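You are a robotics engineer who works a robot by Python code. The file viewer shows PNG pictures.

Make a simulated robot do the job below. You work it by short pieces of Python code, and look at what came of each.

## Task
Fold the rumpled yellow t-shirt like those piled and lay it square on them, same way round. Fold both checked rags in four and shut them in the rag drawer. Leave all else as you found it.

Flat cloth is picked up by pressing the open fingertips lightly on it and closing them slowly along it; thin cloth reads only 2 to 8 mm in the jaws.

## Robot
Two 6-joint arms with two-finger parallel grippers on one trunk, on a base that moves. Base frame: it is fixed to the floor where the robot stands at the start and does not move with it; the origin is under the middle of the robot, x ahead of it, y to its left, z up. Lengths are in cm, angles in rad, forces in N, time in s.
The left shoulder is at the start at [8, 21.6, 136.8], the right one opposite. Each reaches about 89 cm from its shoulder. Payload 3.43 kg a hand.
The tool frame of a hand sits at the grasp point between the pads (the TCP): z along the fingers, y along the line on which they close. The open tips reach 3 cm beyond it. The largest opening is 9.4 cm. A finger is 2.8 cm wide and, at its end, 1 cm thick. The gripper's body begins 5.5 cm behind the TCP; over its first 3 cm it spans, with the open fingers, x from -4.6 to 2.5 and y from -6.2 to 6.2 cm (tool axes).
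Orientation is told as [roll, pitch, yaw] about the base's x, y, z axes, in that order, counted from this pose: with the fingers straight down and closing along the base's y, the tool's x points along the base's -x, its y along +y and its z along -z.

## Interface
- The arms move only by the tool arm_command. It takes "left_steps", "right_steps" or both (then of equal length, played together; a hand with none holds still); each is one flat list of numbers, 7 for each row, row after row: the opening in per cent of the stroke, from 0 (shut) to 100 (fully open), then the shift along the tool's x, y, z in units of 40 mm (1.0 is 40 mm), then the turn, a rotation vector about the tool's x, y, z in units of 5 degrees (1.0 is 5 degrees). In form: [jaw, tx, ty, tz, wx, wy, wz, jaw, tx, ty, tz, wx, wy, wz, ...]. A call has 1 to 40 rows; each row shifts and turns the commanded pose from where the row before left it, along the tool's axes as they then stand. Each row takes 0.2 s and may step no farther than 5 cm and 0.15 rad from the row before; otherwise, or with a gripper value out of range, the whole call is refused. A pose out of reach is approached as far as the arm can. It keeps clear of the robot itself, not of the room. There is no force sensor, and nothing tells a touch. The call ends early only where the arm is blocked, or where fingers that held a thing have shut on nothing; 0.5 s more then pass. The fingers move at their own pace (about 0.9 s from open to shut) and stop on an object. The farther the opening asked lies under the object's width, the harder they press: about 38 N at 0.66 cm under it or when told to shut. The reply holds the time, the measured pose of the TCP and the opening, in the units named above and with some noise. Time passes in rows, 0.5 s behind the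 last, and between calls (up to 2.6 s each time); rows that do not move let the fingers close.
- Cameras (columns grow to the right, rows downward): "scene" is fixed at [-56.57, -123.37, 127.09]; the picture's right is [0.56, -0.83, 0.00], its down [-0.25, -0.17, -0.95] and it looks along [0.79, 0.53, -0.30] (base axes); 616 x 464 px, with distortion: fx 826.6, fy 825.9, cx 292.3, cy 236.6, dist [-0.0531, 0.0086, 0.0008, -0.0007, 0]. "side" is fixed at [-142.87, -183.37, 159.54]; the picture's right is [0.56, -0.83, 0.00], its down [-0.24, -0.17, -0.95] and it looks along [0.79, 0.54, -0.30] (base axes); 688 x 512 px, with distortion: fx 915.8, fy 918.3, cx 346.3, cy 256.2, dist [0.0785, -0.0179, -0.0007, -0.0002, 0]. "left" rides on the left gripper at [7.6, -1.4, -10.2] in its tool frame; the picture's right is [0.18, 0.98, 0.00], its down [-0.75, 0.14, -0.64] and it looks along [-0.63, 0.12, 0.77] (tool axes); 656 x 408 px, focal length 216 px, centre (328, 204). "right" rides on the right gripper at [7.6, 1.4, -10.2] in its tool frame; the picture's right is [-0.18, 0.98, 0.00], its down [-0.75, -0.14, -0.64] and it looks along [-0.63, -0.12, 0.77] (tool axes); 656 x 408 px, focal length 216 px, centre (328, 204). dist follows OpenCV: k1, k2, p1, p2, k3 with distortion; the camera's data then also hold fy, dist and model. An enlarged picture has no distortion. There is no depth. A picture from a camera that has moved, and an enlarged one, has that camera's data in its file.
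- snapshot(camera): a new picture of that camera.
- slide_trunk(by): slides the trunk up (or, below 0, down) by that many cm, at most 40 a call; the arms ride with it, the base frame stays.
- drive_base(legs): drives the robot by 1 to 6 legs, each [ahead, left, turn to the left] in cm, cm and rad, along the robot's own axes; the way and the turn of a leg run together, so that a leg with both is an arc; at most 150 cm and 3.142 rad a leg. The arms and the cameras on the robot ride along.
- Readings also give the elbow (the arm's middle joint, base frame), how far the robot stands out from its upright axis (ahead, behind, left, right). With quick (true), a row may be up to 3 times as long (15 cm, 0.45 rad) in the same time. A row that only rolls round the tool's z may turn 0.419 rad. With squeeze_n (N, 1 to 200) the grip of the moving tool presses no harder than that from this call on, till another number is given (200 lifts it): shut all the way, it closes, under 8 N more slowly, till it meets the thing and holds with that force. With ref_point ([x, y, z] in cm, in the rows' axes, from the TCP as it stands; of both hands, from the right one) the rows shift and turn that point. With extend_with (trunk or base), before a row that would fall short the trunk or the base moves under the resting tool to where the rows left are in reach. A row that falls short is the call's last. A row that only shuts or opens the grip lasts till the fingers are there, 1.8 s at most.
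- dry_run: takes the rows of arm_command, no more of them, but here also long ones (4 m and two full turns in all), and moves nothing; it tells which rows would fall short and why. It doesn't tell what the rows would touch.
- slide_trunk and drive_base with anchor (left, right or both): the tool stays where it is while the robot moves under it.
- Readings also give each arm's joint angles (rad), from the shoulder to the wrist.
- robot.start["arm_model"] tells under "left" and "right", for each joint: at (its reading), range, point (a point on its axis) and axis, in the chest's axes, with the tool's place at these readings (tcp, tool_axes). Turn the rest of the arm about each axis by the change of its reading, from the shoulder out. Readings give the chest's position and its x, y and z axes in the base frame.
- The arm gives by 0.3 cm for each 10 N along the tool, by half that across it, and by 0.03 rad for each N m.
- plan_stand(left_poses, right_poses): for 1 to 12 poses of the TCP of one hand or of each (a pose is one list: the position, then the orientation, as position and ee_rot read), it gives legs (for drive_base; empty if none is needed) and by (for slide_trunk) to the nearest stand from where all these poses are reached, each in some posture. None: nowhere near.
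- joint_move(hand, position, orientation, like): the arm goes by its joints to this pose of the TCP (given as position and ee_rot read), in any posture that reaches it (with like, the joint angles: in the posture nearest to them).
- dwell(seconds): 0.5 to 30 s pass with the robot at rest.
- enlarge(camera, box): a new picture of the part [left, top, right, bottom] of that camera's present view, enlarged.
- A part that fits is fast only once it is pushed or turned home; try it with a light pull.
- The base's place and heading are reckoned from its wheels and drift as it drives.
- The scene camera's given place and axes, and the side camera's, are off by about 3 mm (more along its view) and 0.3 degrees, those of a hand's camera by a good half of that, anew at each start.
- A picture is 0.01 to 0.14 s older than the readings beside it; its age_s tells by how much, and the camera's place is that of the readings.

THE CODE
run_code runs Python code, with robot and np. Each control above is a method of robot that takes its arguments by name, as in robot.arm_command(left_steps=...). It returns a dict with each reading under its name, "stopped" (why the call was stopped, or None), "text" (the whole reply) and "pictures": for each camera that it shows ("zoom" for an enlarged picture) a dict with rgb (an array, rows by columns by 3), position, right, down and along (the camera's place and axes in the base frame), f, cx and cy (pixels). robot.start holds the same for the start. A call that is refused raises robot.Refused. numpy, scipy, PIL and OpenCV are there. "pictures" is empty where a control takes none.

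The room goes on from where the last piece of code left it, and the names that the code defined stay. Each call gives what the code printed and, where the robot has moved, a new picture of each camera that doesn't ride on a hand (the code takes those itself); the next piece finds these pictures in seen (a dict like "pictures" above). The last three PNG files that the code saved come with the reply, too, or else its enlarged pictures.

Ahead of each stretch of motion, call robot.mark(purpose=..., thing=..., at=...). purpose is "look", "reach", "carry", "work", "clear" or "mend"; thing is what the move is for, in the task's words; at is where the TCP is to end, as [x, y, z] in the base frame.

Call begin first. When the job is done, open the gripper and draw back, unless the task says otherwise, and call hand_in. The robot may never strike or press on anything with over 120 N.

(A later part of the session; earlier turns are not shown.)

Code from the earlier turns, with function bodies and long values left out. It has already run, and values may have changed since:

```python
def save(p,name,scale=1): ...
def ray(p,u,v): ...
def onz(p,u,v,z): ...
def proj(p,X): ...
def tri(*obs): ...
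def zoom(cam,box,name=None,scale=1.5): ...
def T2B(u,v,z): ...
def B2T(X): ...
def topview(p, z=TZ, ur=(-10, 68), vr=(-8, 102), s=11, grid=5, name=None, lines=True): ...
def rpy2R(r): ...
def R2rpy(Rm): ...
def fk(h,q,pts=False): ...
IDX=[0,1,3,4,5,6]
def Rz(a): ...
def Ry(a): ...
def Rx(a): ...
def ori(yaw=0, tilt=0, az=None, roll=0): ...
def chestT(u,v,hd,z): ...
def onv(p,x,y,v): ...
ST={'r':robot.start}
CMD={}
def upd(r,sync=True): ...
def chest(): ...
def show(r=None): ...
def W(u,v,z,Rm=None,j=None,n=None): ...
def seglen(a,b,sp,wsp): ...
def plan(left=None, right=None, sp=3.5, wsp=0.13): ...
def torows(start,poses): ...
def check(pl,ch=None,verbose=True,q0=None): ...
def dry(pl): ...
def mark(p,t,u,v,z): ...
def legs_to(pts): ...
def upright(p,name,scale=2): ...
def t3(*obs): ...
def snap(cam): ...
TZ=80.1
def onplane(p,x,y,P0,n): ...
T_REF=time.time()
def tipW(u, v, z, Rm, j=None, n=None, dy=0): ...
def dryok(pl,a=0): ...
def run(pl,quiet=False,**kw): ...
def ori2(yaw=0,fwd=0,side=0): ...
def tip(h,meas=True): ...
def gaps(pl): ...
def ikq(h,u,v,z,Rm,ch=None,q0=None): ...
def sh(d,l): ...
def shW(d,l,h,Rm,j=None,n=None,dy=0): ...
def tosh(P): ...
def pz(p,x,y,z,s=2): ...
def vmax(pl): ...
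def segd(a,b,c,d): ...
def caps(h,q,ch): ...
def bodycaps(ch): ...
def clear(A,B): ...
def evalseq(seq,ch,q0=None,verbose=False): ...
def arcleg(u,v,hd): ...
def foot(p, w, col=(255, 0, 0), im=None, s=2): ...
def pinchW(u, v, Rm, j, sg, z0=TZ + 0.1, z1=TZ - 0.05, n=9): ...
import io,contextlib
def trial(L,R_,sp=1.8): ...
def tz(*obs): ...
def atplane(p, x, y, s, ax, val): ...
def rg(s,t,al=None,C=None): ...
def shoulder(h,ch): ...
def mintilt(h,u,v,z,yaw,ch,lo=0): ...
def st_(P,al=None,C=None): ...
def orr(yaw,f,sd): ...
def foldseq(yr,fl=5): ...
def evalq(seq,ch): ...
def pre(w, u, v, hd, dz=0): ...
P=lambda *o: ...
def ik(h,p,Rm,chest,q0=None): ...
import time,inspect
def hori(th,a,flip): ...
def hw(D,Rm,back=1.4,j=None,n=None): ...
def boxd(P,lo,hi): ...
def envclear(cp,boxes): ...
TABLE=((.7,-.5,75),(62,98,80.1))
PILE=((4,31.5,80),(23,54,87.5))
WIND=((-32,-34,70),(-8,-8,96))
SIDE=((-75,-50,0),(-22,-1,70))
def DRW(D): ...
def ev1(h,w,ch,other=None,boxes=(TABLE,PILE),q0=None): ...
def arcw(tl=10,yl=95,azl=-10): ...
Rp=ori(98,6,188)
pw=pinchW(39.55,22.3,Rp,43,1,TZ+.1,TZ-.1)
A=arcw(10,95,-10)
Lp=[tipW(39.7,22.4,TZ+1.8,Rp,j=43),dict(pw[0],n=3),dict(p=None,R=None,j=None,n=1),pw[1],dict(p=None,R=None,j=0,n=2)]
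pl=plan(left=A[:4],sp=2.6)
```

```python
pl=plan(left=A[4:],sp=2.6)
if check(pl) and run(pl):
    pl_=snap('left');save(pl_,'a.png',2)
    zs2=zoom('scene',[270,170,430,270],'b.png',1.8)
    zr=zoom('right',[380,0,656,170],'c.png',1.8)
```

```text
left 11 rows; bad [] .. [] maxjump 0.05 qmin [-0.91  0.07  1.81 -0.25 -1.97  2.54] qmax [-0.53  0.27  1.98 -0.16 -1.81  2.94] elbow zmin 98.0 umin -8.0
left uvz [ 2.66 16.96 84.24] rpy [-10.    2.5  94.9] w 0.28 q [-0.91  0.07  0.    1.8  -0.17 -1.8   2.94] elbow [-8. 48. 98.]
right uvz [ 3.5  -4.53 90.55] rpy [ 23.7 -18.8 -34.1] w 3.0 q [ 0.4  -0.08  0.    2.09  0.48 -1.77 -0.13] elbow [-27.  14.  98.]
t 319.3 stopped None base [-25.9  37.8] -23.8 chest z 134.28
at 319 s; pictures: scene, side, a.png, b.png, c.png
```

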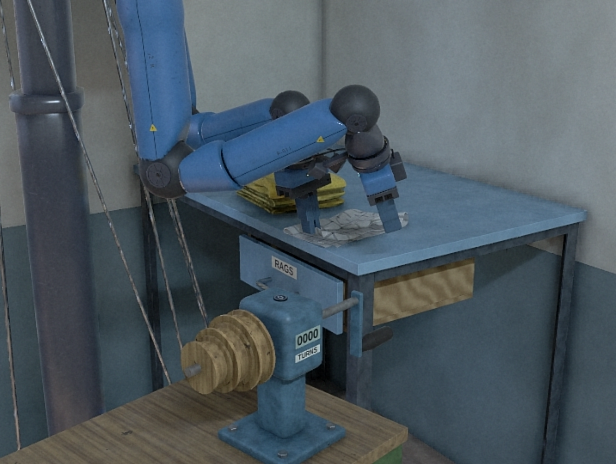

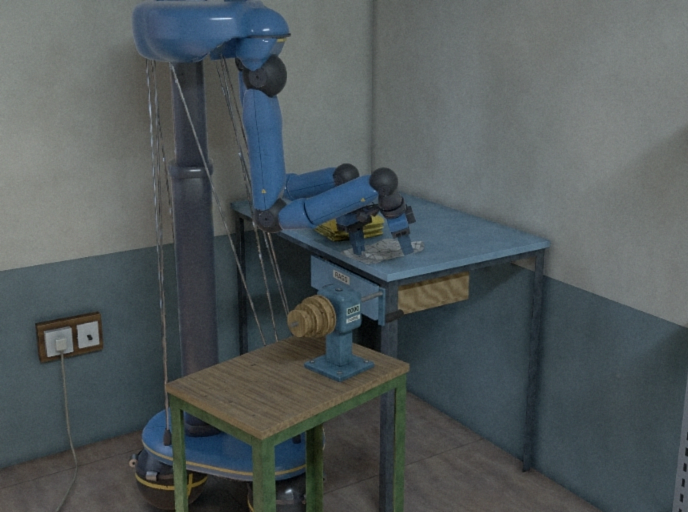

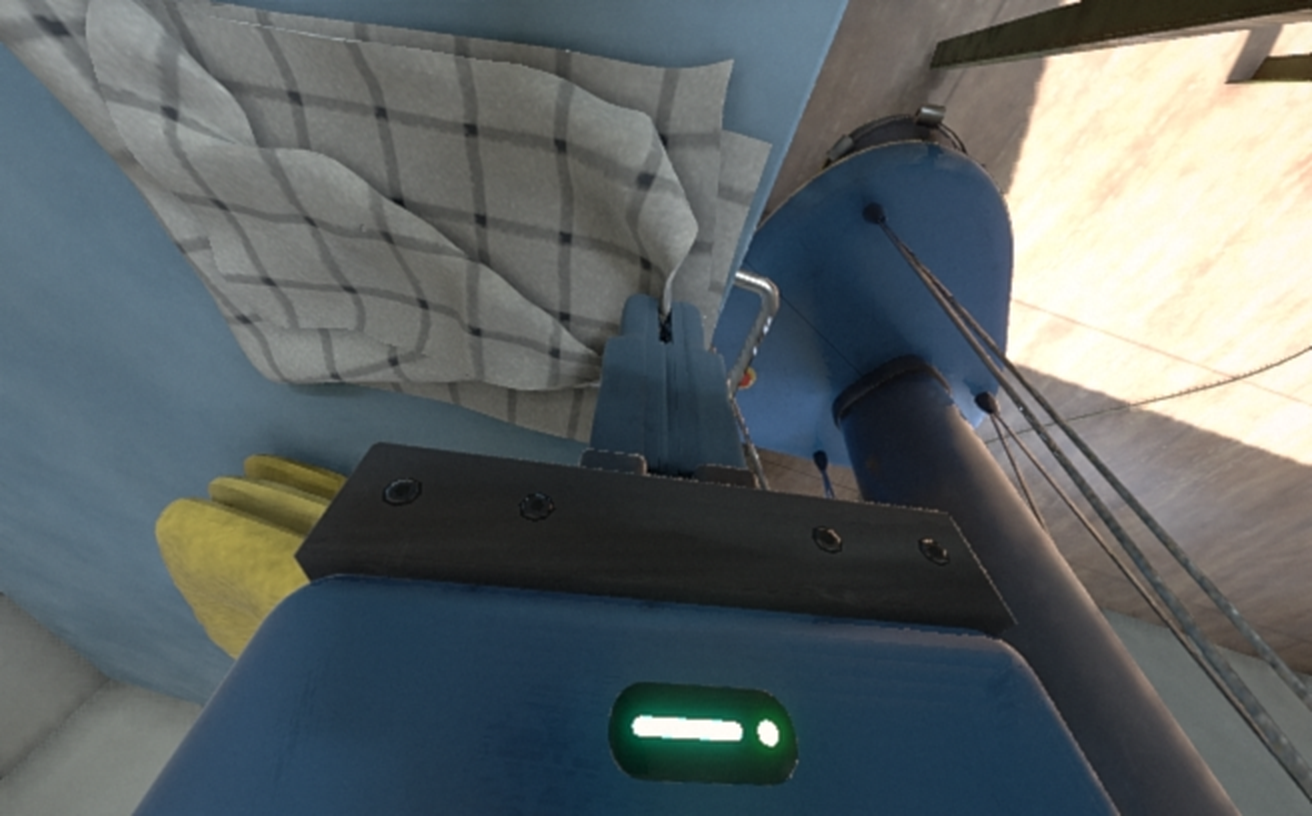

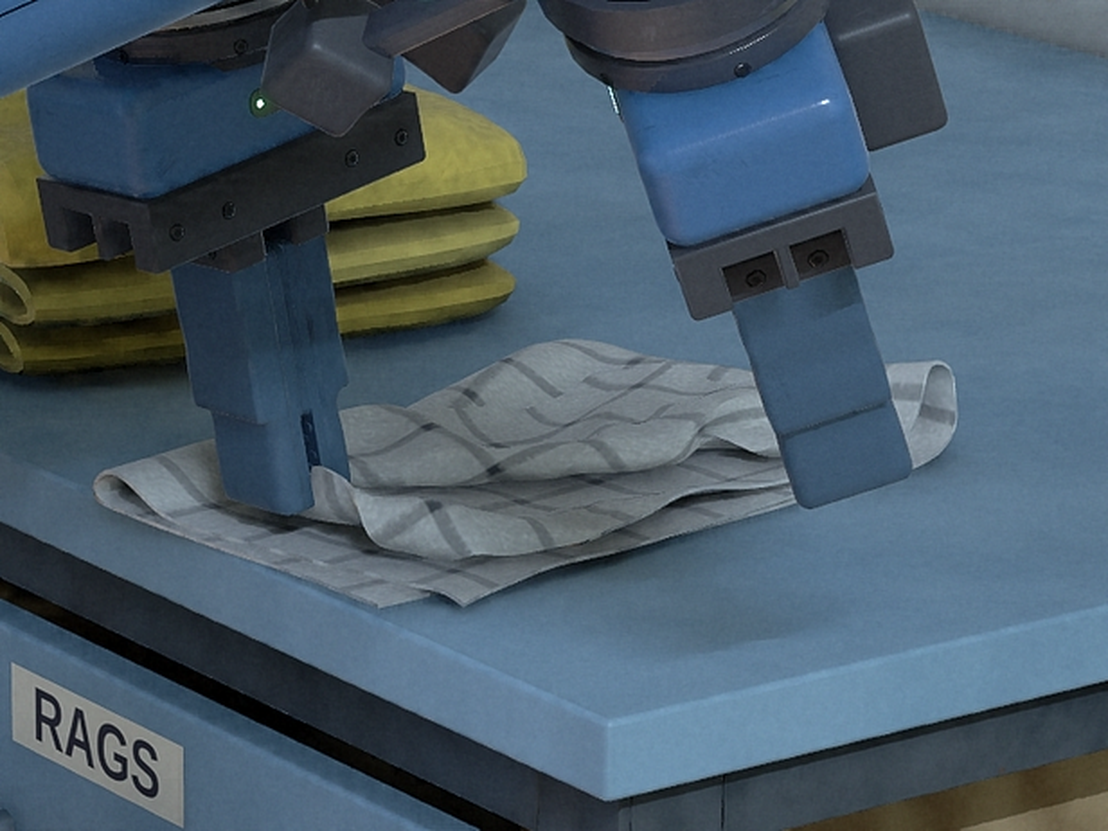

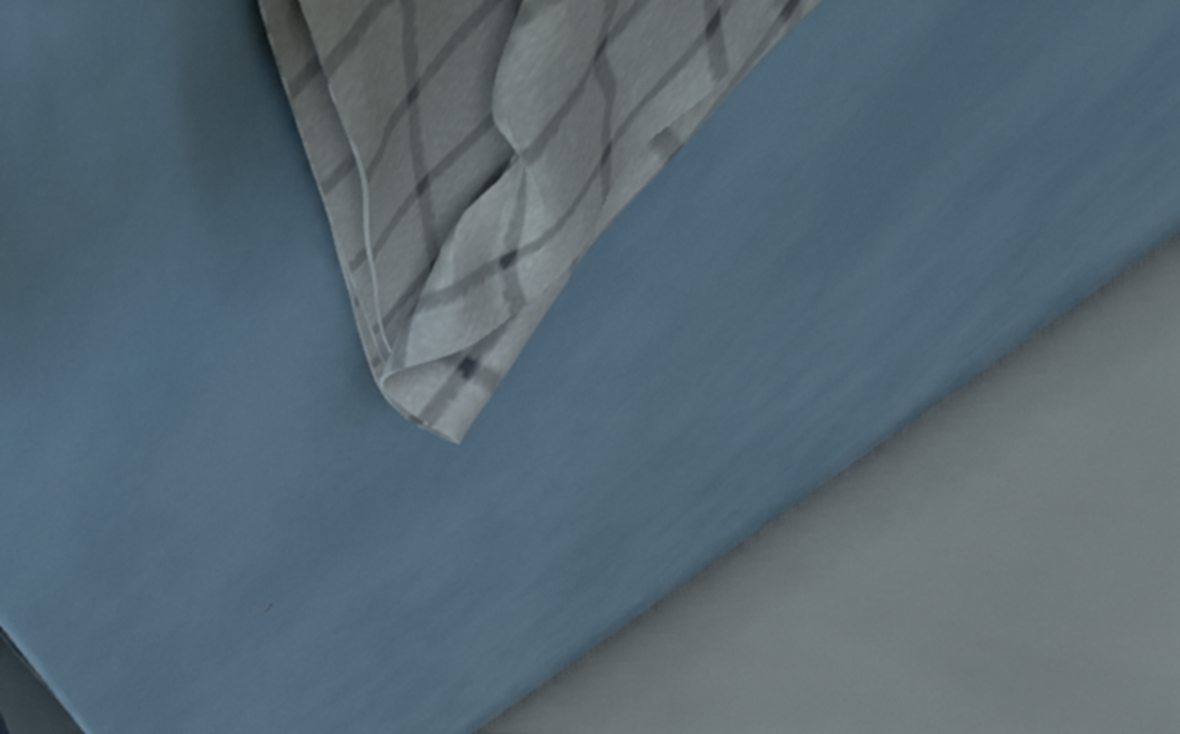

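```python
topview(pl_,TZ+1.5,(-2,26),(6,28),42,2,'a.png')
zl=zoom('left',[30,10,330,220],'b.png',2)
zs3=zoom('scene',[315,195,395,250],'c.png',2)
```

```text
at 319 s; pictures: a.png, b.png, c.png
```

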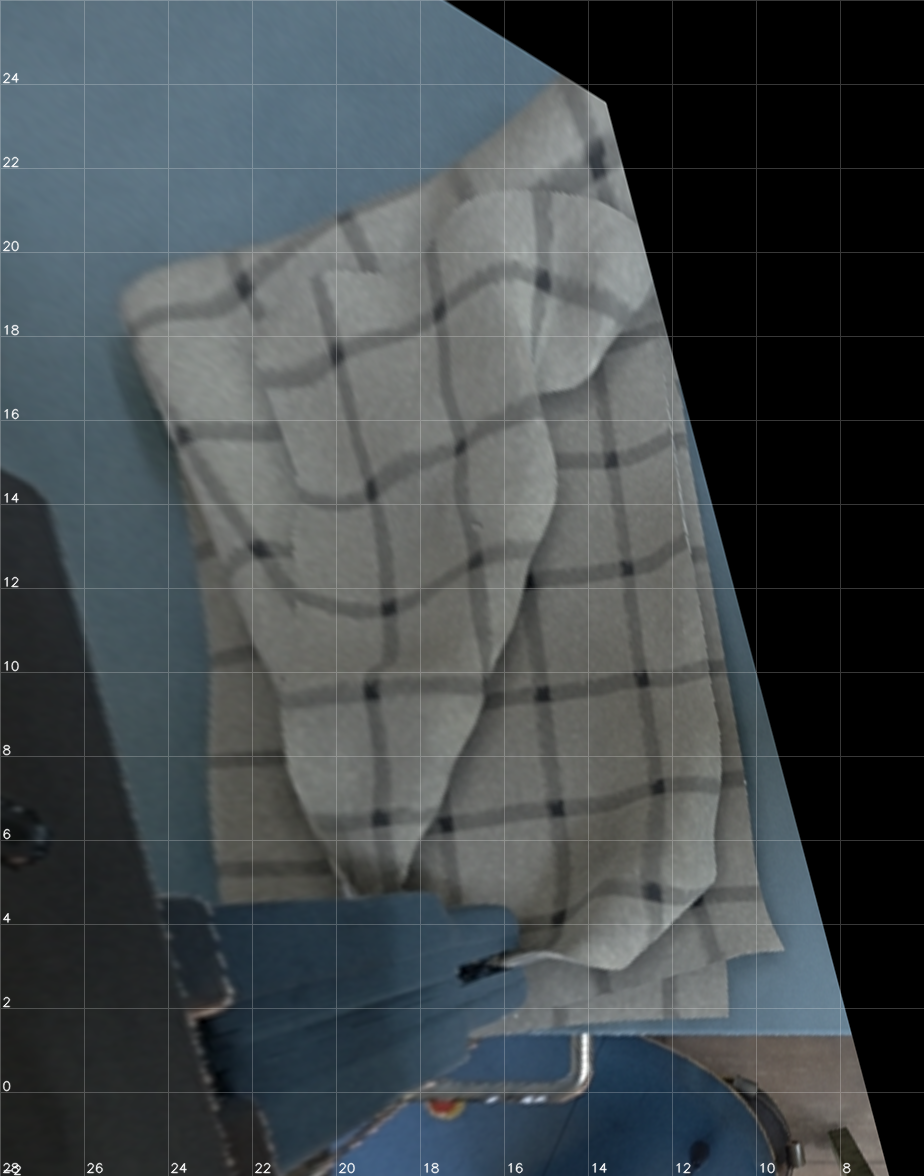

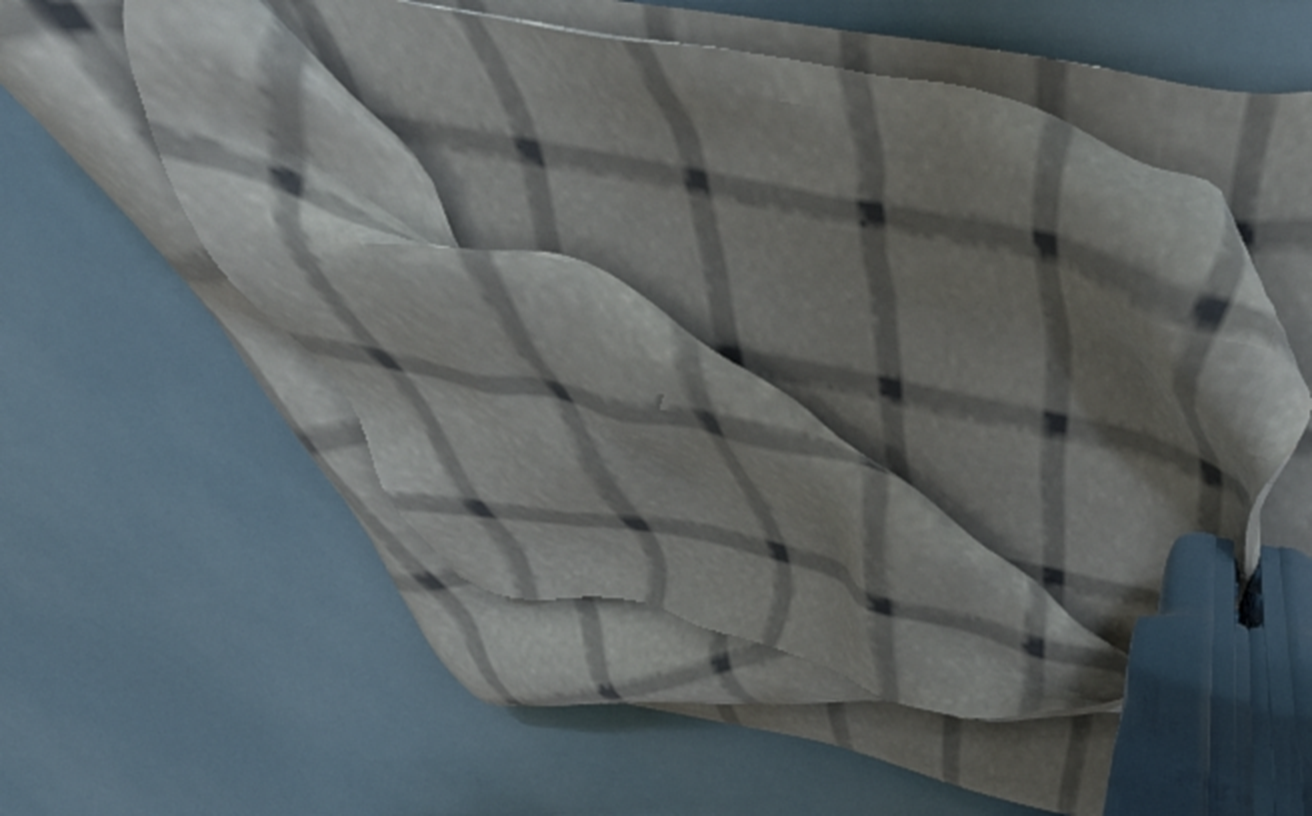

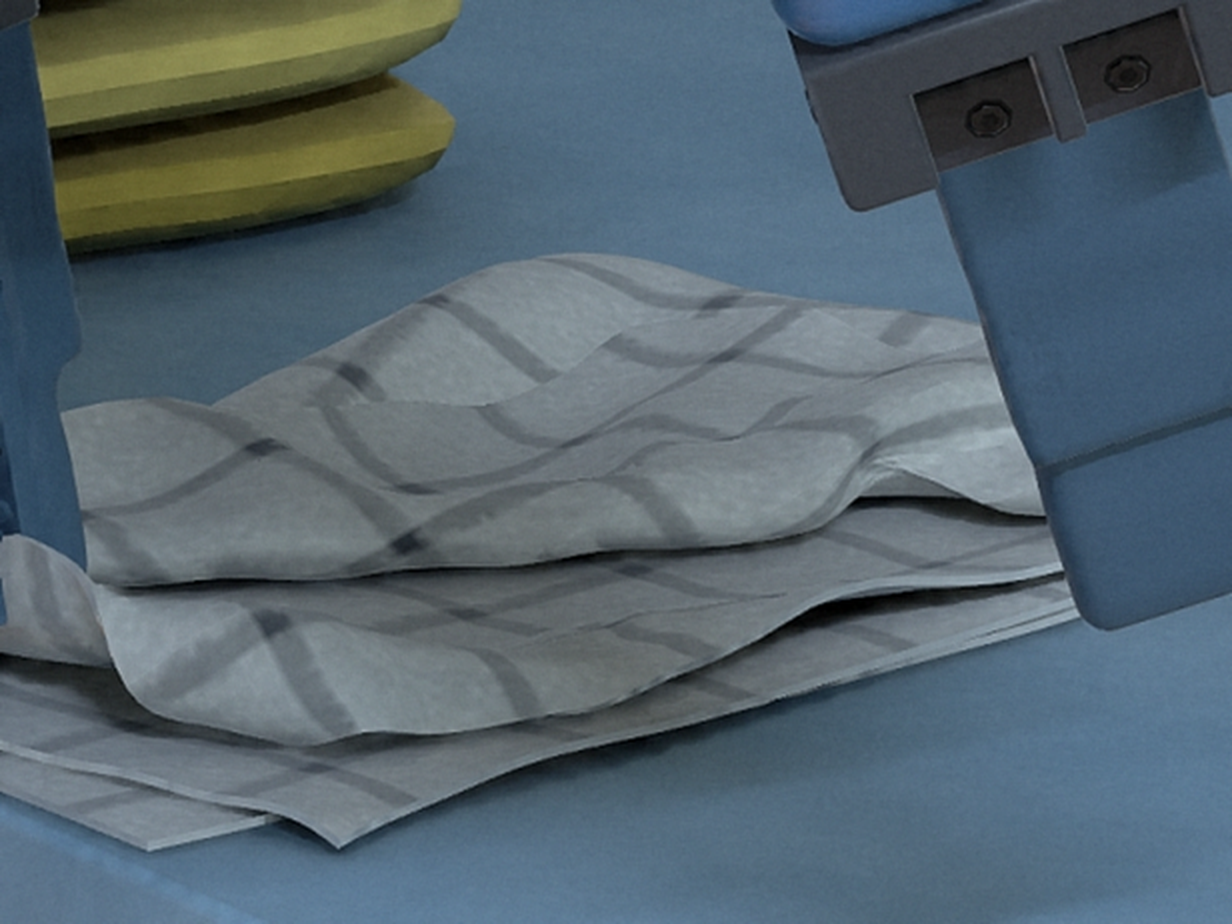

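```python
for nm,a,b in[('tri c1',(480,508),(725,355)),('L4 a',(428,580),(725,303)),('L4 b',(608,690),(435,300)),('L4 c',(720,663),(350,375)),('tri 3',(778,550),(410,488)),('tri 4',(880,605),(260,447)),('tri 2',(635,523),(570,442)),('L3',(697,180),(630,568)),('L3b',(1212,312),(272,622))]:
    print(nm,tz((zl,*a,2),(zs3,*b,2)))
print((time.time()-T_REF)/60)
```

```text
tri c1 (array([17.51, 20.33, 81.15]), array([0.36, 0.36]))
L4 a (array([19.35, 22.65, 81.05]), array([0.36, 0.36]))
L4 b (array([15.61, 24.13, 81.2 ]), array([0.35, 0.35]))
L4 c (array([13.14, 22.67, 80.86]), array([0.36, 0.36]))
tri 3 (array([12.02, 19.81, 80.22]), array([0.4, 0.4]))
tri 4 (array([ 9.44, 19.7 , 81.15]), array([0.35, 0.35]))
tri 2 (array([14.87, 20.12, 80.39]), array([0.42, 0.42]))
L3 (array([11.43, 13.51, 81.29]), array([1.11, 1.11]))
L3b (array([ 4.43, 12.69, 81.46]), array([0.35, 0.35]))
114.85037738084793
at 319 s; pictures: none, as the robot has not moved
```

```python
qR=np.array(ST['r']['right_joint angles']);qL=np.array(ST['r']['left_joint angles'])
bu,bv,hd=-25.9,37.8,-23.8
t0=time.time()
for cz in(134.3,139,143):
    ch=chestT(bu,bv,hd,cz);LL=[]
    for t,az in[(30,-82),(40,-82),(48,-82),(40,-60),(40,-105)]:
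        w=tipW(12.5,18.5,83,ori(96,t,az));q,e=ik('left',w['p'],w['R'],ch,qL);cp=caps('left',q,ch)
        LL.append(((t,az),cp,round(e,1),round(envclear(cp,[PILE]),1),q[IDX].round(2).tolist()))
    print(cz,[(a[0],a[2],a[3],a[4]) for a in LL])
    for yaw,t,az in[(-82,5,188),(-82,12,150),(-82,15,110),(98,5,188),(98,12,150),(-60,8,190)]:
        w=tipW(28,21.5,80.1,ori(yaw,t,az));q,e=ik('right',w['p'],w['R'],ch,np.array([-.5,.6,0,1,0,-1.5,-1 if yaw<0 else 1.5]));cp=caps('right',q,ch)
        print('   R',yaw,t,az,round(e,1),q[IDX].round(2).tolist(),[round(clear(cp,a[1]),1) for a in LL])
print(time.time()-t0)
```

```text
134.3 [((30, -82), 0.0, np.float64(3.4), [-0.45, -0.09, 1.95, 0.28, -1.41, 2.56]), ((40, -82), 0.0, np.float64(1.4), [-0.38, -0.18, 1.96, 0.42, -1.22, 2.44]), ((48, -82), 0.0, np.float64(-0.3), [-0.33, -0.23, 1.94, 0.57, -1.07, 2.31]), ((40, -60), 0.0, np.float64(2.2), [-0.58, -0.23, 2.01, 0.04, -1.08, 2.66]), ((40, -105), 0.0, np.float64(1.6), [-0.26, -0.05, 1.83, 0.63, -1.48, 2.39])]
   R -82 5 188 0.0 [-0.54, 0.7, 0.81, -0.0, -1.6, 1.55] [np.float64(-2.2), np.float64(-1.2), np.float64(0.7), np.float64(-2.1), np.float64(-1.0)]
   R -82 12 150 0.0 [-0.49, 0.82, 0.57, 0.12, -1.57, 1.49] [np.float64(-0.1), np.float64(1.3), np.float64(3.1), np.float64(0.7), np.float64(1.0)]
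   R -82 15 110 0.0 [-0.43, 0.69, 0.81, 0.25, -1.58, 1.44] [np.float64(-1.1), np.float64(1.3), np.float64(3.3), np.float64(-0.4), np.float64(1.2)]
   R 98 5 188 0.0 [-0.54, 0.7, 0.81, -0.0, -1.6, -1.59] [np.float64(-2.2), np.float64(-1.2), np.float64(0.7), np.float64(-2.1), np.float64(-1.0)]
   R 98 12 150 0.0 [-0.49, 0.82, 0.57, 0.12, -1.57, -1.65] [np.float64(-0.1), np.float64(1.3), np.float64(3.1), np.float64(0.7), np.float64(1.0)]
   R -60 8 190 0.0 [-0.54, 0.77, 0.68, -0.01, -1.59, 1.17] [np.float64(-1.1), np.float64(-0.2), np.float64(1.5), np.float64(-1.0), np.float64(-0.4)]
139 [((30, -82), 0.0, np.float64(3.4), [-0.45, -0.1, 1.81, 0.29, -1.27, 2.51]), ((40, -82), 0.0, np.float64(1.4), [-0.38, -0.18, 1.81, 0.44, -1.08, 2.38]), ((48, -82), 0.0, np.float64(-0.3), [-0.33, -0.22, 1.78, 0.62, -0.95, 2.21]), ((40, -60), 0.0, np.float64(2.2), [-0.58, -0.23, 1.86, 0.04, -0.93, 2.65]), ((40, -105), 0.0, np.float64(1.6), [-0.26, -0.05, 1.69, 0.64, -1.36, 2.3])]
   R -82 5 188 0.0 [-0.54, 0.79, 0.48, -0.0, -1.36, 1.55] [np.float64(1.6), np.float64(2.4), np.float64(3.8), np.float64(2.7), np.float64(1.4)]
   R -82 12 150 1.1 [-0.49, 0.92, 0.22, 0.12, -1.3, 1.46] [np.float64(4.0), np.float64(5.0), np.float64(5.9), np.float64(6.0), np.float64(2.5)]
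   R -82 15 110 0.0 [-0.43, 0.79, 0.47, 0.25, -1.35, 1.38] [np.float64(2.1), np.float64(4.1), np.float64(6.0), np.float64(3.7), np.float64(3.1)]
   R 98 5 188 0.0 [-0.54, 0.79, 0.49, -0.0, -1.37, -1.59] [np.float64(1.6), np.float64(2.4), np.float64(3.8), np.float64(2.7), np.float64(1.4)]
   R 98 12 150 1.1 [-0.49, 0.92, 0.22, 0.12, -1.3, -1.68] [np.float64(4.0), np.float64(5.0), np.float64(5.9), np.float64(6.0), np.float64(2.5)]
   R -60 8 190 0.4 [-0.54, 0.92, 0.22, -0.01, -1.27, 1.17] [np.float64(3.8), np.float64(4.5), np.float64(5.8), np.float64(5.6), np.float64(2.9)]
143 [((30, -82), 0.0, np.float64(3.4), [-0.45, -0.1, 1.69, 0.3, -1.15, 2.47]), ((40, -82), 0.0, np.float64(1.4), [-0.38, -0.17, 1.68, 0.48, -0.97, 2.31]), ((48, -82), 0.0, np.float64(-0.3), [-0.33, -0.2, 1.64, 0.68, -0.85, 2.12]), ((40, -60), 0.0, np.float64(2.2), [-0.58, -0.22, 1.72, 0.05, -0.81, 2.65]), ((40, -105), 0.0, np.float64(1.6), [-0.26, -0.04, 1.55, 0.67, -1.26, 2.22])]
   R -82 5 188 1.4 [-0.54, 0.87, 0.22, -0.0, -1.15, 1.55] [np.float64(2.2), np.float64(3.2), np.float64(4.1), np.float64(5.4), np.float64(0.7)]
   R -82 12 150 2.9 [-0.49, 0.87, 0.22, 0.12, -1.22, 1.46] [np.float64(2.7), np.float64(3.9), np.float64(4.9), np.float64(5.8), np.float64(1.7)]
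   R -82 15 110 1.4 [-0.43, 0.85, 0.22, 0.27, -1.15, 1.33] [np.float64(3.7), np.float64(4.9), np.float64(5.9), np.float64(6.7), np.float64(2.7)]
   R 98 5 188 1.4 [-0.54, 0.87, 0.22, -0.0, -1.15, -1.59] [np.float64(2.2), np.float64(3.2), np.float64(4.1), np.float64(5.4), np.float64(0.7)]
   R 98 12 150 2.9 [-0.49, 0.87, 0.22, 0.12, -1.22, -1.69] [np.float64(2.7), np.float64(3.9), np.float64(4.9), np.float64(5.8), np.float64(1.7)]
   R -60 8 190 2.3 [-0.54, 0.87, 0.22, -0.01, -1.19, 1.17] [np.float64(3.1), np.float64(4.3), np.float64(4.9), np.float64(6.3), np.float64(2.0)]
0.7090368270874023
at 319 s; pictures: none, as the robot has not moved
```

```python
def handpts(w,h):
    s=-1 if h=='left' else 1
    P=[(x,y,z) for x in(-4.6,2.5) for y in(-6.2,6.2) for z in(-5.5,-8.5)]+[(x,y,-13) for x in(-5.5,2.5) for y in(-4.5,4.5)]+[(9.5,s*1.4+y,-9) for y in(-1.5,1.5)]
    return np.array([B2T(w['p']+w['R']@np.array(p)) for p in P])
for cz in(134.3,138):
    ch=chestT(bu,bv,hd,cz);RR_=[]
    for yaw,t,az in[(-82,5,188),(-82,10,130),(-82,16,110)]:
        w=tipW(28,21.5,80.1,ori(yaw,t,az));q,e=ik('right',w['p'],w['R'],ch,np.array([-.5,.6,0,1,0,-1.5,-1]));RR_.append(caps('right',q,ch));print('R',e.round(1),q[IDX].round(2))
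    for t in(45,55,62):
      for az in(-25,-40,-55,-70):
        w=tipW(12.5,18.5,84.5,ori(96,t,az));q,e=ik('left',w['p'],w['R'],ch,qL);cp=caps('left',q,ch)
        print(cz,t,az,round(e,1),q[IDX].round(2).tolist(),'pile',round(envclear(cp,[PILE]),1),'zmin',handpts(w,'left')[:,2].min().round(1),'body',round(clear(cp[1:],bodycaps(ch)),1),[float(round(clear(cp,a),1)) for a in RR_])
```

```text
Traceback (most recent call last):
  File "code172", line 8, in <module>
    w=tipW(28,21.5,80.1,ori(yaw,t,az));q,e=ik('right',w['p'],w['R'],ch,np.array([-.5,.6,0,1,0,-1.5,-1]));RR_.append(caps('right',q,ch));print('R',e.round(1),q[IDX].round(2))
                                                                                                                                                  ^^^^^^^
AttributeError: 'float' object has no attribute 'round'
at 319 s; pictures: none, as the robot has not moved
```

```python
for cz in(134.3,138):
    ch=chestT(bu,bv,hd,cz);RR_=[]
    for yaw,t,az in[(-82,5,188),(-82,10,130),(-82,16,110)]:
        w=tipW(28,21.5,80.1,ori(yaw,t,az));q,e=ik('right',w['p'],w['R'],ch,np.array([-.5,.6,0,1,0,-1.5,-1]));RR_.append(caps('right',q,ch));print('R',round(e,1),q[IDX].round(2))
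    for t in(45,55,62):
      for az in(-25,-40,-55,-70):
        w=tipW(12.5,18.5,84.5,ori(96,t,az));q,e=ik('left',w['p'],w['R'],ch,qL);cp=caps('left',q,ch)
        print(cz,t,az,round(e,1),q[IDX].round(2).tolist(),'pile',round(envclear(cp,[PILE]),1),'zmin',handpts(w,'left')[:,2].min().round(1),'body',round(clear(cp[1:],bodycaps(ch)),1),[float(round(clear(cp,a),1)) for a in RR_])
```

```text
R 0.0 [-0.54  0.7   0.81 -0.   -1.6   1.55]
R 0.0 [-0.48  0.72  0.77  0.14 -1.59  1.49]
R 0.0 [-0.43  0.7   0.79  0.26 -1.58  1.43]
134.3 45 -25 0.3 [-0.9, -0.16, 1.95, -0.6, -1.28, 3.0] pile 5.2 zmin 85.1 body -3.1 [-0.1, -0.1, -0.7]
134.3 45 -40 0.0 [-0.79, -0.24, 2.01, -0.4, -1.09, 2.94] pile 3.6 zmin 85.1 body -1.6 [-1.8, -1.0, -0.8]
134.3 45 -55 0.0 [-0.63, -0.27, 2.04, -0.07, -0.99, 2.74] pile 2.5 zmin 85.5 body -0.0 [-2.7, -1.2, -0.3]
134.3 45 -70 0.0 [-0.46, -0.26, 2.03, 0.28, -1.04, 2.51] pile 1.7 zmin 86.3 body 1.4 [-1.9, -0.3, 0.9]
134.3 55 -25 3.2 [-0.89, -0.21, 1.96, -0.69, -1.14, 3.0] pile 4.3 zmin 83.1 body -2.6 [-0.0, 0.3, -0.0]
134.3 55 -40 1.4 [-0.78, -0.3, 1.99, -0.5, -0.87, 3.0] pile 2.0 zmin 83.1 body -1.6 [-0.4, 0.8, 1.1]
134.3 55 -55 0.0 [-0.64, -0.35, 2.0, -0.12, -0.7, 2.78] pile 0.5 zmin 83.6 body -0.3 [-0.2, 1.2, 2.0]
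134.3 55 -70 0.0 [-0.43, -0.33, 1.99, 0.44, -0.79, 2.35] pile -0.3 zmin 84.5 body 1.7 [0.4, 2.0, 3.1]
134.3 62 -25 5.3 [-0.87, -0.24, 1.95, -0.74, -1.04, 3.0] pile 3.8 zmin 81.7 body -2.7 [0.1, 0.7, 0.5]
134.3 62 -40 3.2 [-0.74, -0.34, 1.97, -0.53, -0.7, 3.0] pile 0.7 zmin 81.8 body -1.3 [0.6, 1.8, 2.2]
134.3 62 -55 0.0 [-0.65, -0.39, 1.95, -0.19, -0.49, 2.85] pile -1.1 zmin 82.3 body -0.5 [1.5, 3.0, 3.8]
134.3 62 -70 0.0 [-0.4, -0.36, 1.94, 0.63, -0.63, 2.16] pile -1.9 zmin 83.2 body 1.7 [2.0, 3.7, 4.9]
R 0.0 [-0.54  0.76  0.58 -0.   -1.43  1.55]
R 0.0 [-0.48  0.79  0.51  0.14 -1.41  1.46]
R 0.0 [-0.43  0.77  0.54  0.27 -1.41  1.38]
138 45 -25 1.5 [-0.86, -0.16, 1.86, -0.57, -1.18, 3.0] pile 5.2 zmin 85.1 body -2.6 [2.7, 3.1, 2.4]
138 45 -40 0.0 [-0.79, -0.24, 1.9, -0.42, -0.99, 2.99] pile 3.6 zmin 85.1 body -1.7 [1.7, 2.7, 2.5]
138 45 -55 0.0 [-0.63, -0.28, 1.93, -0.08, -0.87, 2.75] pile 2.5 zmin 85.5 body -0.1 [0.7, 2.1, 2.5]
138 45 -70 0.0 [-0.46, -0.26, 1.92, 0.3, -0.92, 2.47] pile 1.7 zmin 86.3 body 1.6 [0.9, 2.4, 3.2]
138 55 -25 4.4 [-0.85, -0.21, 1.86, -0.66, -1.04, 3.0] pile 4.4 zmin 83.1 body -2.3 [2.8, 3.5, 3.0]
138 55 -40 2.2 [-0.75, -0.3, 1.88, -0.48, -0.76, 3.0] pile 2.0 zmin 83.1 body -1.4 [2.6, 4.0, 4.1]
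138 55 -55 0.0 [-0.64, -0.34, 1.88, -0.14, -0.59, 2.81] pile 0.5 zmin 83.6 body -0.4 [2.9, 4.6, 4.9]
138 55 -70 0.0 [-0.43, -0.32, 1.87, 0.5, -0.68, 2.27] pile -0.3 zmin 84.5 body 1.7 [3.2, 4.9, 5.6]
138 62 -25 6.6 [-0.83, -0.24, 1.86, -0.72, -0.93, 3.0] pile 3.8 zmin 81.7 body -2.2 [2.9, 3.8, 3.4]
138 62 -40 4.0 [-0.71, -0.33, 1.86, -0.52, -0.58, 3.0] pile 0.7 zmin 81.8 body -1.0 [3.6, 5.0, 5.2]
138 62 -55 0.0 [-0.65, -0.37, 1.82, -0.24, -0.39, 2.91] pile -1.1 zmin 82.3 body -0.6 [4.7, 6.2, 6.6]
138 62 -70 0.0 [-0.4, -0.35, 1.81, 0.74, -0.54, 2.03] pile -1.9 zmin 83.2 body 1.6 [4.9, 6.5, 7.3]
at 319 s; pictures: none, as the robot has not moved
```

```python
for bu,bv,hd,cz in[(-33,60,-62,134.3),(-31,60,-55,134.3),(-33,57,-55,134.3)]:
    ch=chestT(bu,bv,hd,cz);print('==',bu,bv,hd,cz,shoulder('left',ch).round(0),shoulder('right',ch).round(0),'body',round(envclear(bodycaps(ch),[DRW(29),TABLE]),1))
    for D in(0,14,29):
        print('R handle',D,ev1('right',hw(D,hori(42,0,1)),ch,boxes=(TABLE,WIND,SIDE),q0=np.array([0,.3,0,1.3,0,-.5,1.5])))
    for nm,u,v,z,yaw,t,az in[('edge',3.8,16.5,80.3,-84,45,6),('lift',0,16,98,-86,45,0),('hang',-8,15,112,-90,50,-10),('hang2',-20,14,106,-90,45,-30),('mid',-4,14,84,-90,25,-10),('land',-20,14,67.5,-90,0,0),
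         ('v hang',-9,10,106,0,40,-40),('v mid',-9,29,84,0,10,-30),('v land',-9,12,67.5,0,0,0)]:
        print('R',nm,ev1('right',tipW(u,v,z,ori(yaw,t,az)),ch,q0=np.array([0,.3,0,1.3,0,-1,.5])))
    for nm,u,v,z,yaw,t,az in[('rpick',21,74,80.1,-13,0,0),('rlift',20,62,100,-10,35,0),('rmid',10,42,103,0,35,-45),('rdr hi',-12,25,82,0,0,0),('rdr end',-12,36,66,0,0,0),('rdr end',-12,36,66,0,10,-90)]:
        print('L',nm,ev1('left',tipW(u,v,z,ori(yaw,t,az)),ch))
```

```text
== -33 60 -62 134.3 [-10.  63. 128.] [-48.  43. 128.] body 8.6
R handle 0 0.0 [-0.49, 0.1, 1.08, 0.82, -0.6, 0.42] body 0.1 env 9.7
R handle 14 0.0 [-0.17, -0.2, 1.4, 0.91, -0.84, 0.15] body 2.3 env 21.0
R handle 29 0.0 [0.48, -0.33, 1.5, 0.88, -1.3, -0.3] body 4.5 env 21.0
R edge 0.0 [-0.41, 0.28, 1.3, 0.61, -1.04, 0.63] body 2.9 env 9.6
R lift 0.0 [-0.38, 0.26, 1.89, 0.48, -1.51, 0.93] body 2.9 env 26.3
R hang 0.0 [-0.25, 0.32, 2.32, 0.51, -1.84, 1.09] body 5.6 env 37.1
R hang2 0.0 [-0.11, 0.01, 2.54, 0.32, -1.81, 0.8] body 3.3 env 42.1
R mid 0.0 [-0.42, 0.24, 1.61, 0.2, -1.46, 0.92] body 2.2 env 17.1
R land 0.0 [-0.29, 0.16, 1.27, 0.0, -1.43, 0.78] body 2.4 env 16.5
R v hang 0.0 [-0.39, 0.3, 2.2, -0.0, -1.8, -0.7] body 3.6 env 34.1
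R v mid 0.0 [-0.76, 0.09, 1.87, -0.04, -1.79, -0.33] body -2.2 env 15.2
R v land 0.0 [-0.42, 0.51, 0.74, 0.0, -1.25, -0.67] body 8.8 env 5.8
L rpick 0.0 [1.42, -0.06, 1.92, -0.0, -1.87, -0.56] body 6.1 env 11.1
L rlift 4.2 [1.01, -0.26, 2.57, -0.04, -1.72, -0.12] body 2.9 env 14.5
L rmid 6.7 [0.25, -0.15, 2.57, -0.03, -1.87, 0.81] body 4.7 env 12.8
L rdr hi 0.0 [-0.54, 0.09, 1.82, 0.0, -1.91, 1.62] body -0.0 env 12.4
L rdr end 0.0 [-0.55, -0.2, 1.62, 0.0, -1.42, 1.64] body 0.0 env 8.3
L rdr end 0.0 [-0.57, -0.31, 1.69, -0.01, -1.21, 1.65] body -0.3 env 8.3
== -31 60 -55 134.3 [ -9.  66. 128.] [-44.  41. 128.] body 4.1
R handle 0 0.0 [-0.34, -0.04, 1.24, 0.81, -0.64, 0.42] body 0.8 env 9.7
R handle 14 0.0 [0.06, -0.29, 1.48, 0.93, -0.91, 0.06] body 4.1 env 21.0
R handle 29 0.0 [0.83, -0.36, 1.53, 0.82, -1.45, -0.45] body 1.7 env 21.0
R edge 0.0 [-0.26, 0.15, 1.47, 0.61, -1.1, 0.63] body 2.5 env 9.6
R lift 0.0 [-0.22, 0.16, 2.04, 0.5, -1.56, 0.92] body 2.9 env 26.3
R hang 0.0 [-0.06, 0.24, 2.45, 0.57, -1.91, 1.09] body 5.9 env 35.8
R hang2 2.4 [0.15, -0.04, 2.57, 0.44, -1.83, 0.72] body 4.4 env 40.8
R mid 0.0 [-0.26, 0.13, 1.76, 0.21, -1.51, 0.9] body 2.3 env 17.1
R land 0.0 [-0.12, 0.04, 1.42, 0.0, -1.46, 0.73] body 3.1 env 16.5
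R v hang 0.0 [-0.22, 0.21, 2.35, 0.03, -1.86, -0.72] body 3.6 env 32.9
R v mid 0.0 [-0.65, -0.03, 2.01, -0.04, -1.81, -0.32] body -1.1 env 15.2
R v land 0.0 [-0.27, 0.33, 1.03, 0.0, -1.36, -0.69] body 5.7 env 5.8
L rpick 0.0 [1.23, -0.12, 1.98, -0.0, -1.87, -0.49] body 4.4 env 11.5
L rlift 4.9 [0.69, -0.29, 2.57, -0.17, -1.71, 0.03] body 4.4 env 15.2
L rmid 5.7 [-0.06, -0.12, 2.57, -0.16, -1.9, 0.93] body 3.8 env 12.8
L rdr hi 0.0 [-0.69, 0.17, 1.72, 0.0, -1.89, 1.65] body -1.4 env 12.0
L rdr end 0.0 [-0.72, -0.12, 1.55, 0.0, -1.42, 1.68] body -2.3 env 8.3
L rdr end 0.0 [-0.74, -0.23, 1.63, -0.02, -1.23, 1.7] body -2.0 env 8.3
== -33 57 -55 134.3 [-11.  63. 128.] [-46.  38. 128.] body 6.1
R handle 0 0.0 [-0.46, -0.03, 1.24, 0.74, -0.56, 0.56] body -0.3 env 9.7
R handle 14 0.0 [-0.11, -0.33, 1.5, 0.92, -0.78, 0.17] body 3.1 env 21.0
R handle 29 0.0 [0.74, -0.44, 1.57, 0.85, -1.38, -0.42] body 0.4 env 21.0
R edge 0.0 [-0.35, 0.14, 1.48, 0.56, -1.05, 0.72] body 1.7 env 9.6
R lift 0.0 [-0.32, 0.15, 2.05, 0.44, -1.53, 0.99] body 2.0 env 26.3
R hang 0.0 [-0.18, 0.23, 2.48, 0.48, -1.89, 1.14] body 4.3 env 36.5
R hang2 3.7 [-0.0, -0.07, 2.57, 0.33, -1.78, 0.79] body 3.9 env 40.7
R mid 0.0 [-0.35, 0.12, 1.77, 0.18, -1.49, 0.99] body 1.6 env 17.1
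R land 0.0 [-0.21, 0.02, 1.44, 0.0, -1.46, 0.82] body 2.3 env 16.5
R v hang 0.0 [-0.33, 0.2, 2.36, -0.05, -1.86, -0.66] body 2.4 env 33.7
R v mid 0.0 [-0.75, -0.0, 1.98, -0.06, -1.81, -0.23] body -2.2 env 15.2
R v land 0.0 [-0.35, 0.32, 1.04, 0.0, -1.36, -0.61] body 4.6 env 5.8
L rpick 0.0 [1.3, -0.04, 1.91, -0.0, -1.86, -0.57] body 6.5 env 11.1
L rlift 3.8 [0.91, -0.25, 2.57, -0.03, -1.73, -0.14] body 3.5 env 14.5
L rmid 6.6 [0.17, -0.14, 2.57, -0.0, -1.87, 0.79] body 4.6 env 12.9
L rdr hi 0.0 [-0.64, 0.08, 1.83, 0.0, -1.91, 1.6] body -1.0 env 12.7
L rdr end 0.0 [-0.66, -0.21, 1.62, 0.0, -1.41, 1.62] body -1.1 env 8.3
L rdr end 0.0 [-0.67, -0.32, 1.7, -0.01, -1.21, 1.63] body -1.2 env 8.3
at 319 s; pictures: none, as the robot has not moved
```

```python
ST2=(-33,60,-62)
wl=pre(tipW(22,71,89,ori(-13,20,5),j=45),*ST2);print(B2T(wl['p']).round(1))
Lm=[tipW(5.5,17.3,84,ori(95,10,-10),j=0),tipW(10.5,18,83,ori(95,8,-10),j=0),dict(p=None,R=None,j=22,n=3),tipW(10.5,18.3,87,ori(93,12,-20),j=28),
    tipW(20,29,92.5,ori(72,18,-25),j=35),tipW(27,50,92.5,ori(48,22,-5),j=45),tipW(21,67,91,ori(34,22,25),j=45),wl]
pl=plan(left=Lm,sp=3.6,wsp=.145)
ok=check(pl)
print(min(envclear(caps('left',ik('left',P,Q,chest(),qL)[0],chest()),[PILE]) for P,Q,j in pl['left'][::2]),trial(Lm,None,3.6))
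```

```text
[ 9.8 79.7 91.8]
left 30 rows; bad [] .. [] maxjump 0.16 qmin [-0.85 -0.23  1.79 -0.16 -1.93 -0.49] qmax [ 1.37  0.13  2.37  0.07 -1.76  2.87] elbow zmin 98.0 umin -14.0
4.140722867828413 (False, "DRY: left hand would fall short: row 27, 28, 29, 30 (row 27: the arm would meet the robot's body; short by 2.9")
at 319 s; pictures: scene, side
```

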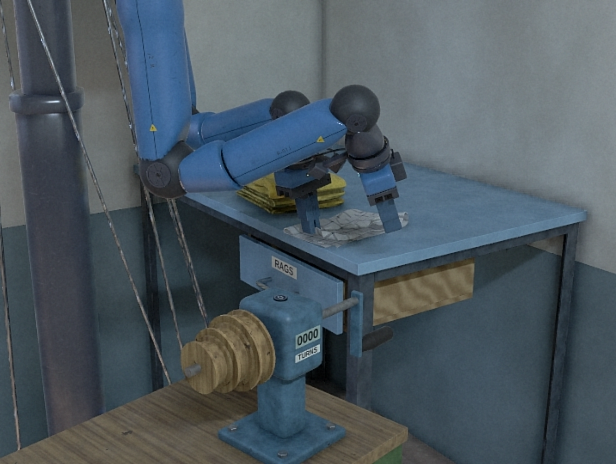

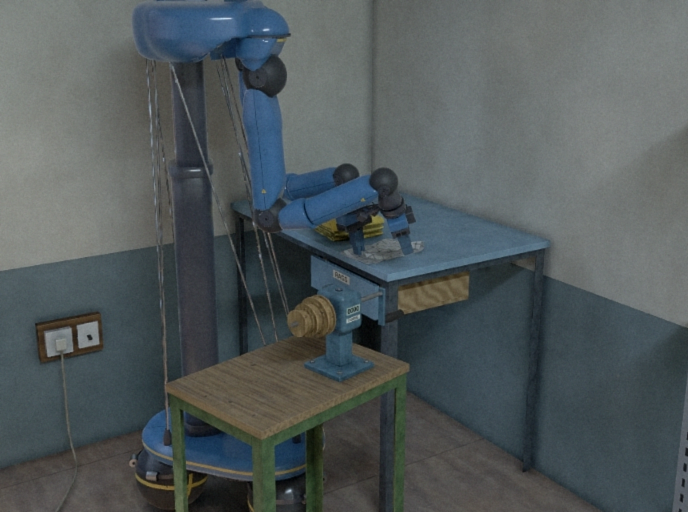

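```python
def tr2(h,ws,ST_=None,dz=0,sp=5):
    ws=[pre(w,*ST_,dz) if ST_ else w for w in ws]
    cur=list(CMD[h]);rows=[]
    for w in ws: rows.append([w['p'],w['R'],w['j'] if w['j'] is not None else 30])
    try:
        r=robot.dry_run(**{h+'_steps':torows(CMD[h],rows)})
        return [l for l in r['text'].split('\n') if 'hand' in l and ('short' in l or 'reach' in l)][:1]
    except Exception as e: return str(e)[:200]
base=[tipW(10.5,18.3,87,ori(93,12,-20),j=28),tipW(20,29,92.5,ori(72,18,-25),j=35),tipW(27,50,92.5,ori(48,18,-5),j=45)]
for ST_ in[(-33,60,-62),(-35,60,-58)]:
  for nm,w in[('hover',tipW(24,68,89,ori(-13,12,5))),('hover2',tipW(26,62,90,ori(-13,14,0))),('pick',tipW(21,74,80.1,ori(-13,0,0))),('pick lean',tipW(21,74,80.1,ori(-13,6,-103)))]:
    print(ST_,nm,tr2('left',base+[tipW(24,68,90,ori(34,10,25)),pre(w,*ST_)]))
```

```text
(-33, 60, -62) hover []
(-33, 60, -62) hover2 []
(-33, 60, -62) pick []
(-33, 60, -62) pick lean []
(-35, 60, -58) hover []
(-35, 60, -58) hover2 []
(-35, 60, -58) pick []
(-35, 60, -58) pick lean []
at 319 s; pictures: scene, side
```

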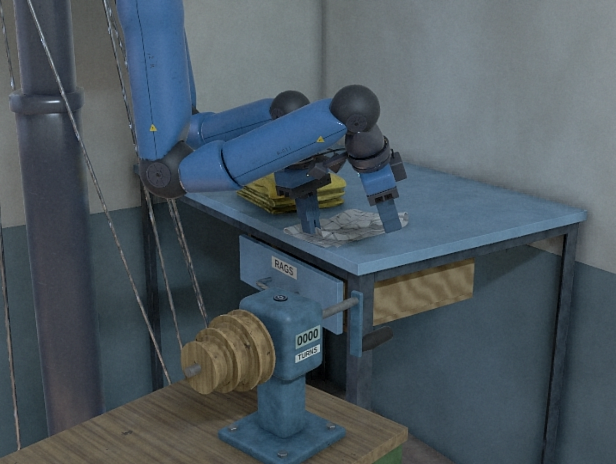

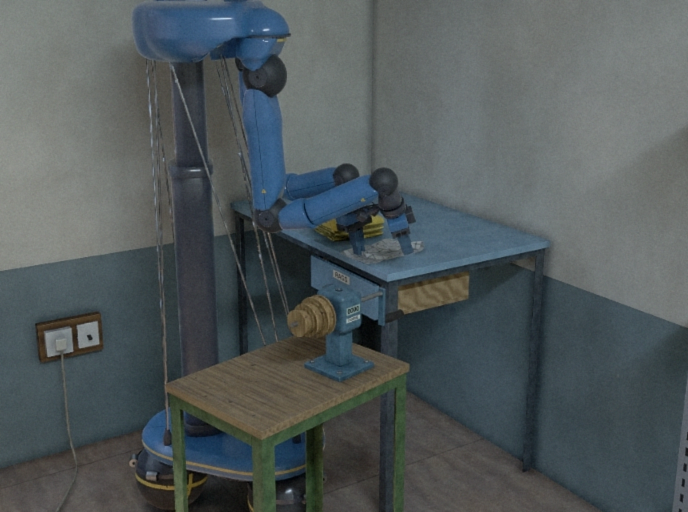

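```python
def tr2(h,ws,ST_=None,dz=0):
    ws=[pre(w,*ST_,dz) if ST_ else w for w in ws]
    rows=[[w['p'],w['R'],w['j'] if w['j'] is not None else 30] for w in ws]
    f=io.StringIO()
    with contextlib.redirect_stdout(f): ok=dryok({h:rows},0)
    return ok,f.getvalue()[:150].strip()
ST_=ST2
for nm,w in[('old',tipW(22,71,89,ori(-13,20,5))),('hover',tipW(24,69,89,ori(-13,12,5))),('hover2',tipW(26,62,90,ori(-13,14,0))),('pick',tipW(21,74,80.1,ori(-13,0,0))),('pick lean',tipW(21,74,80.1,ori(-13,6,-103)))]:
    print(ST_,nm,tr2('left',base+[tipW(24,68,90,ori(34,10,25)),pre(w,*ST_)]))
wl=pre(tipW(25,68,89.5,ori(-13,13,5),j=45),*ST2)
Lm=[tipW(5.5,17.3,84,ori(95,10,-10),j=0),tipW(10.5,18,83,ori(95,8,-10),j=0),dict(p=None,R=None,j=22,n=3),tipW(10.5,18.3,87,ori(93,12,-20),j=28),
    tipW(20,29,92.5,ori(72,18,-25),j=35),tipW(28,50,92.5,ori(48,18,-5),j=45),tipW(24,67,91,ori(34,16,25),j=45),wl]
pl=plan(left=Lm,sp=3.6,wsp=.145);print(check(pl),trial(Lm,None,3.6))
```

```text
(-33, 60, -62) old (True, '')
(-33, 60, -62) hover (True, '')
(-33, 60, -62) hover2 (True, '')
(-33, 60, -62) pick (True, '')
(-33, 60, -62) pick lean (True, '')
left 30 rows; bad [] .. [] maxjump 0.15 qmin [-0.85 -0.07  1.79 -0.16 -1.95 -0.37] qmax [ 1.23  0.13  2.27  0.01 -1.84  2.87] elbow zmin 98.0 umin -9.0
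True (True, '')
at 319 s; pictures: scene, side
```

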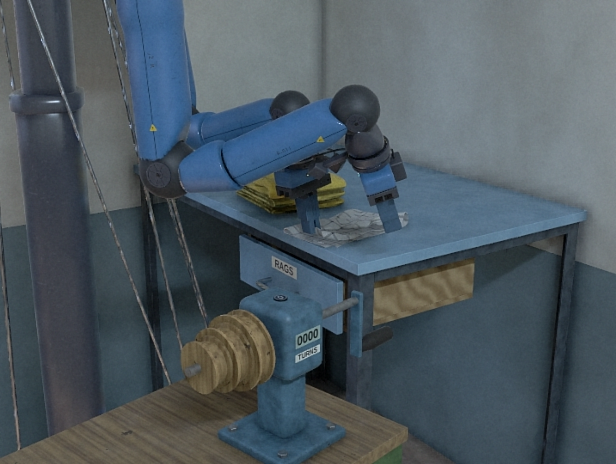

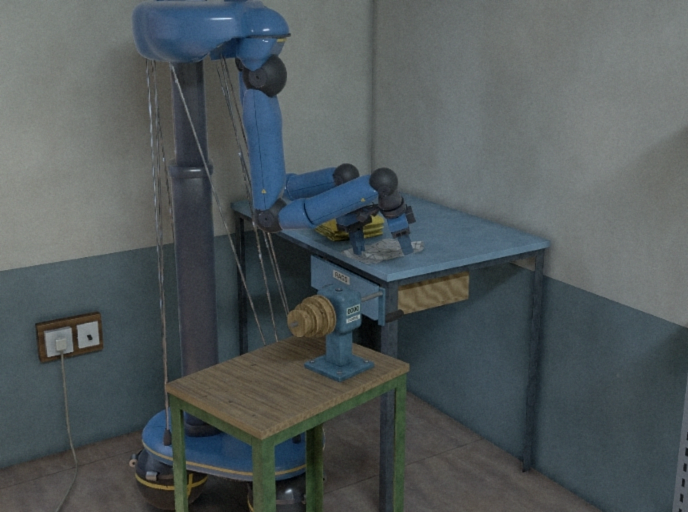

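```python
mark('mend','white checked rag',10.1,18.1,86)
ok=run(plan(left=Lm[:4],sp=2.8),quiet=True)
pl_=snap('left');save(pl_,'a.png',2)
if ok:
    mark('clear','white checked rag',*B2T(wl['p']))
    run(plan(left=Lm[4:],sp=3.8,wsp=.145))
    zs2=zoom('scene',[270,170,470,290],'b.png',1.8)
```

```text
left uvz [14.23 79.4  92.34] rpy [  4.  -12.3  24.9] w 4.22 q [ 1.23 -0.05  0.    2.21  0.02 -1.93 -0.37] elbow [-9. 56. 98.]
right uvz [ 3.51 -4.53 90.54] rpy [ 23.7 -18.7 -34.1] w 3.0 q [ 0.4  -0.08  0.    2.09  0.48 -1.77 -0.13] elbow [-27.  14.  98.]
t 326.4 stopped None base [-25.9  37.8] -23.8 chest z 134.28
at 326 s; pictures: scene, side, a.png, b.png
```

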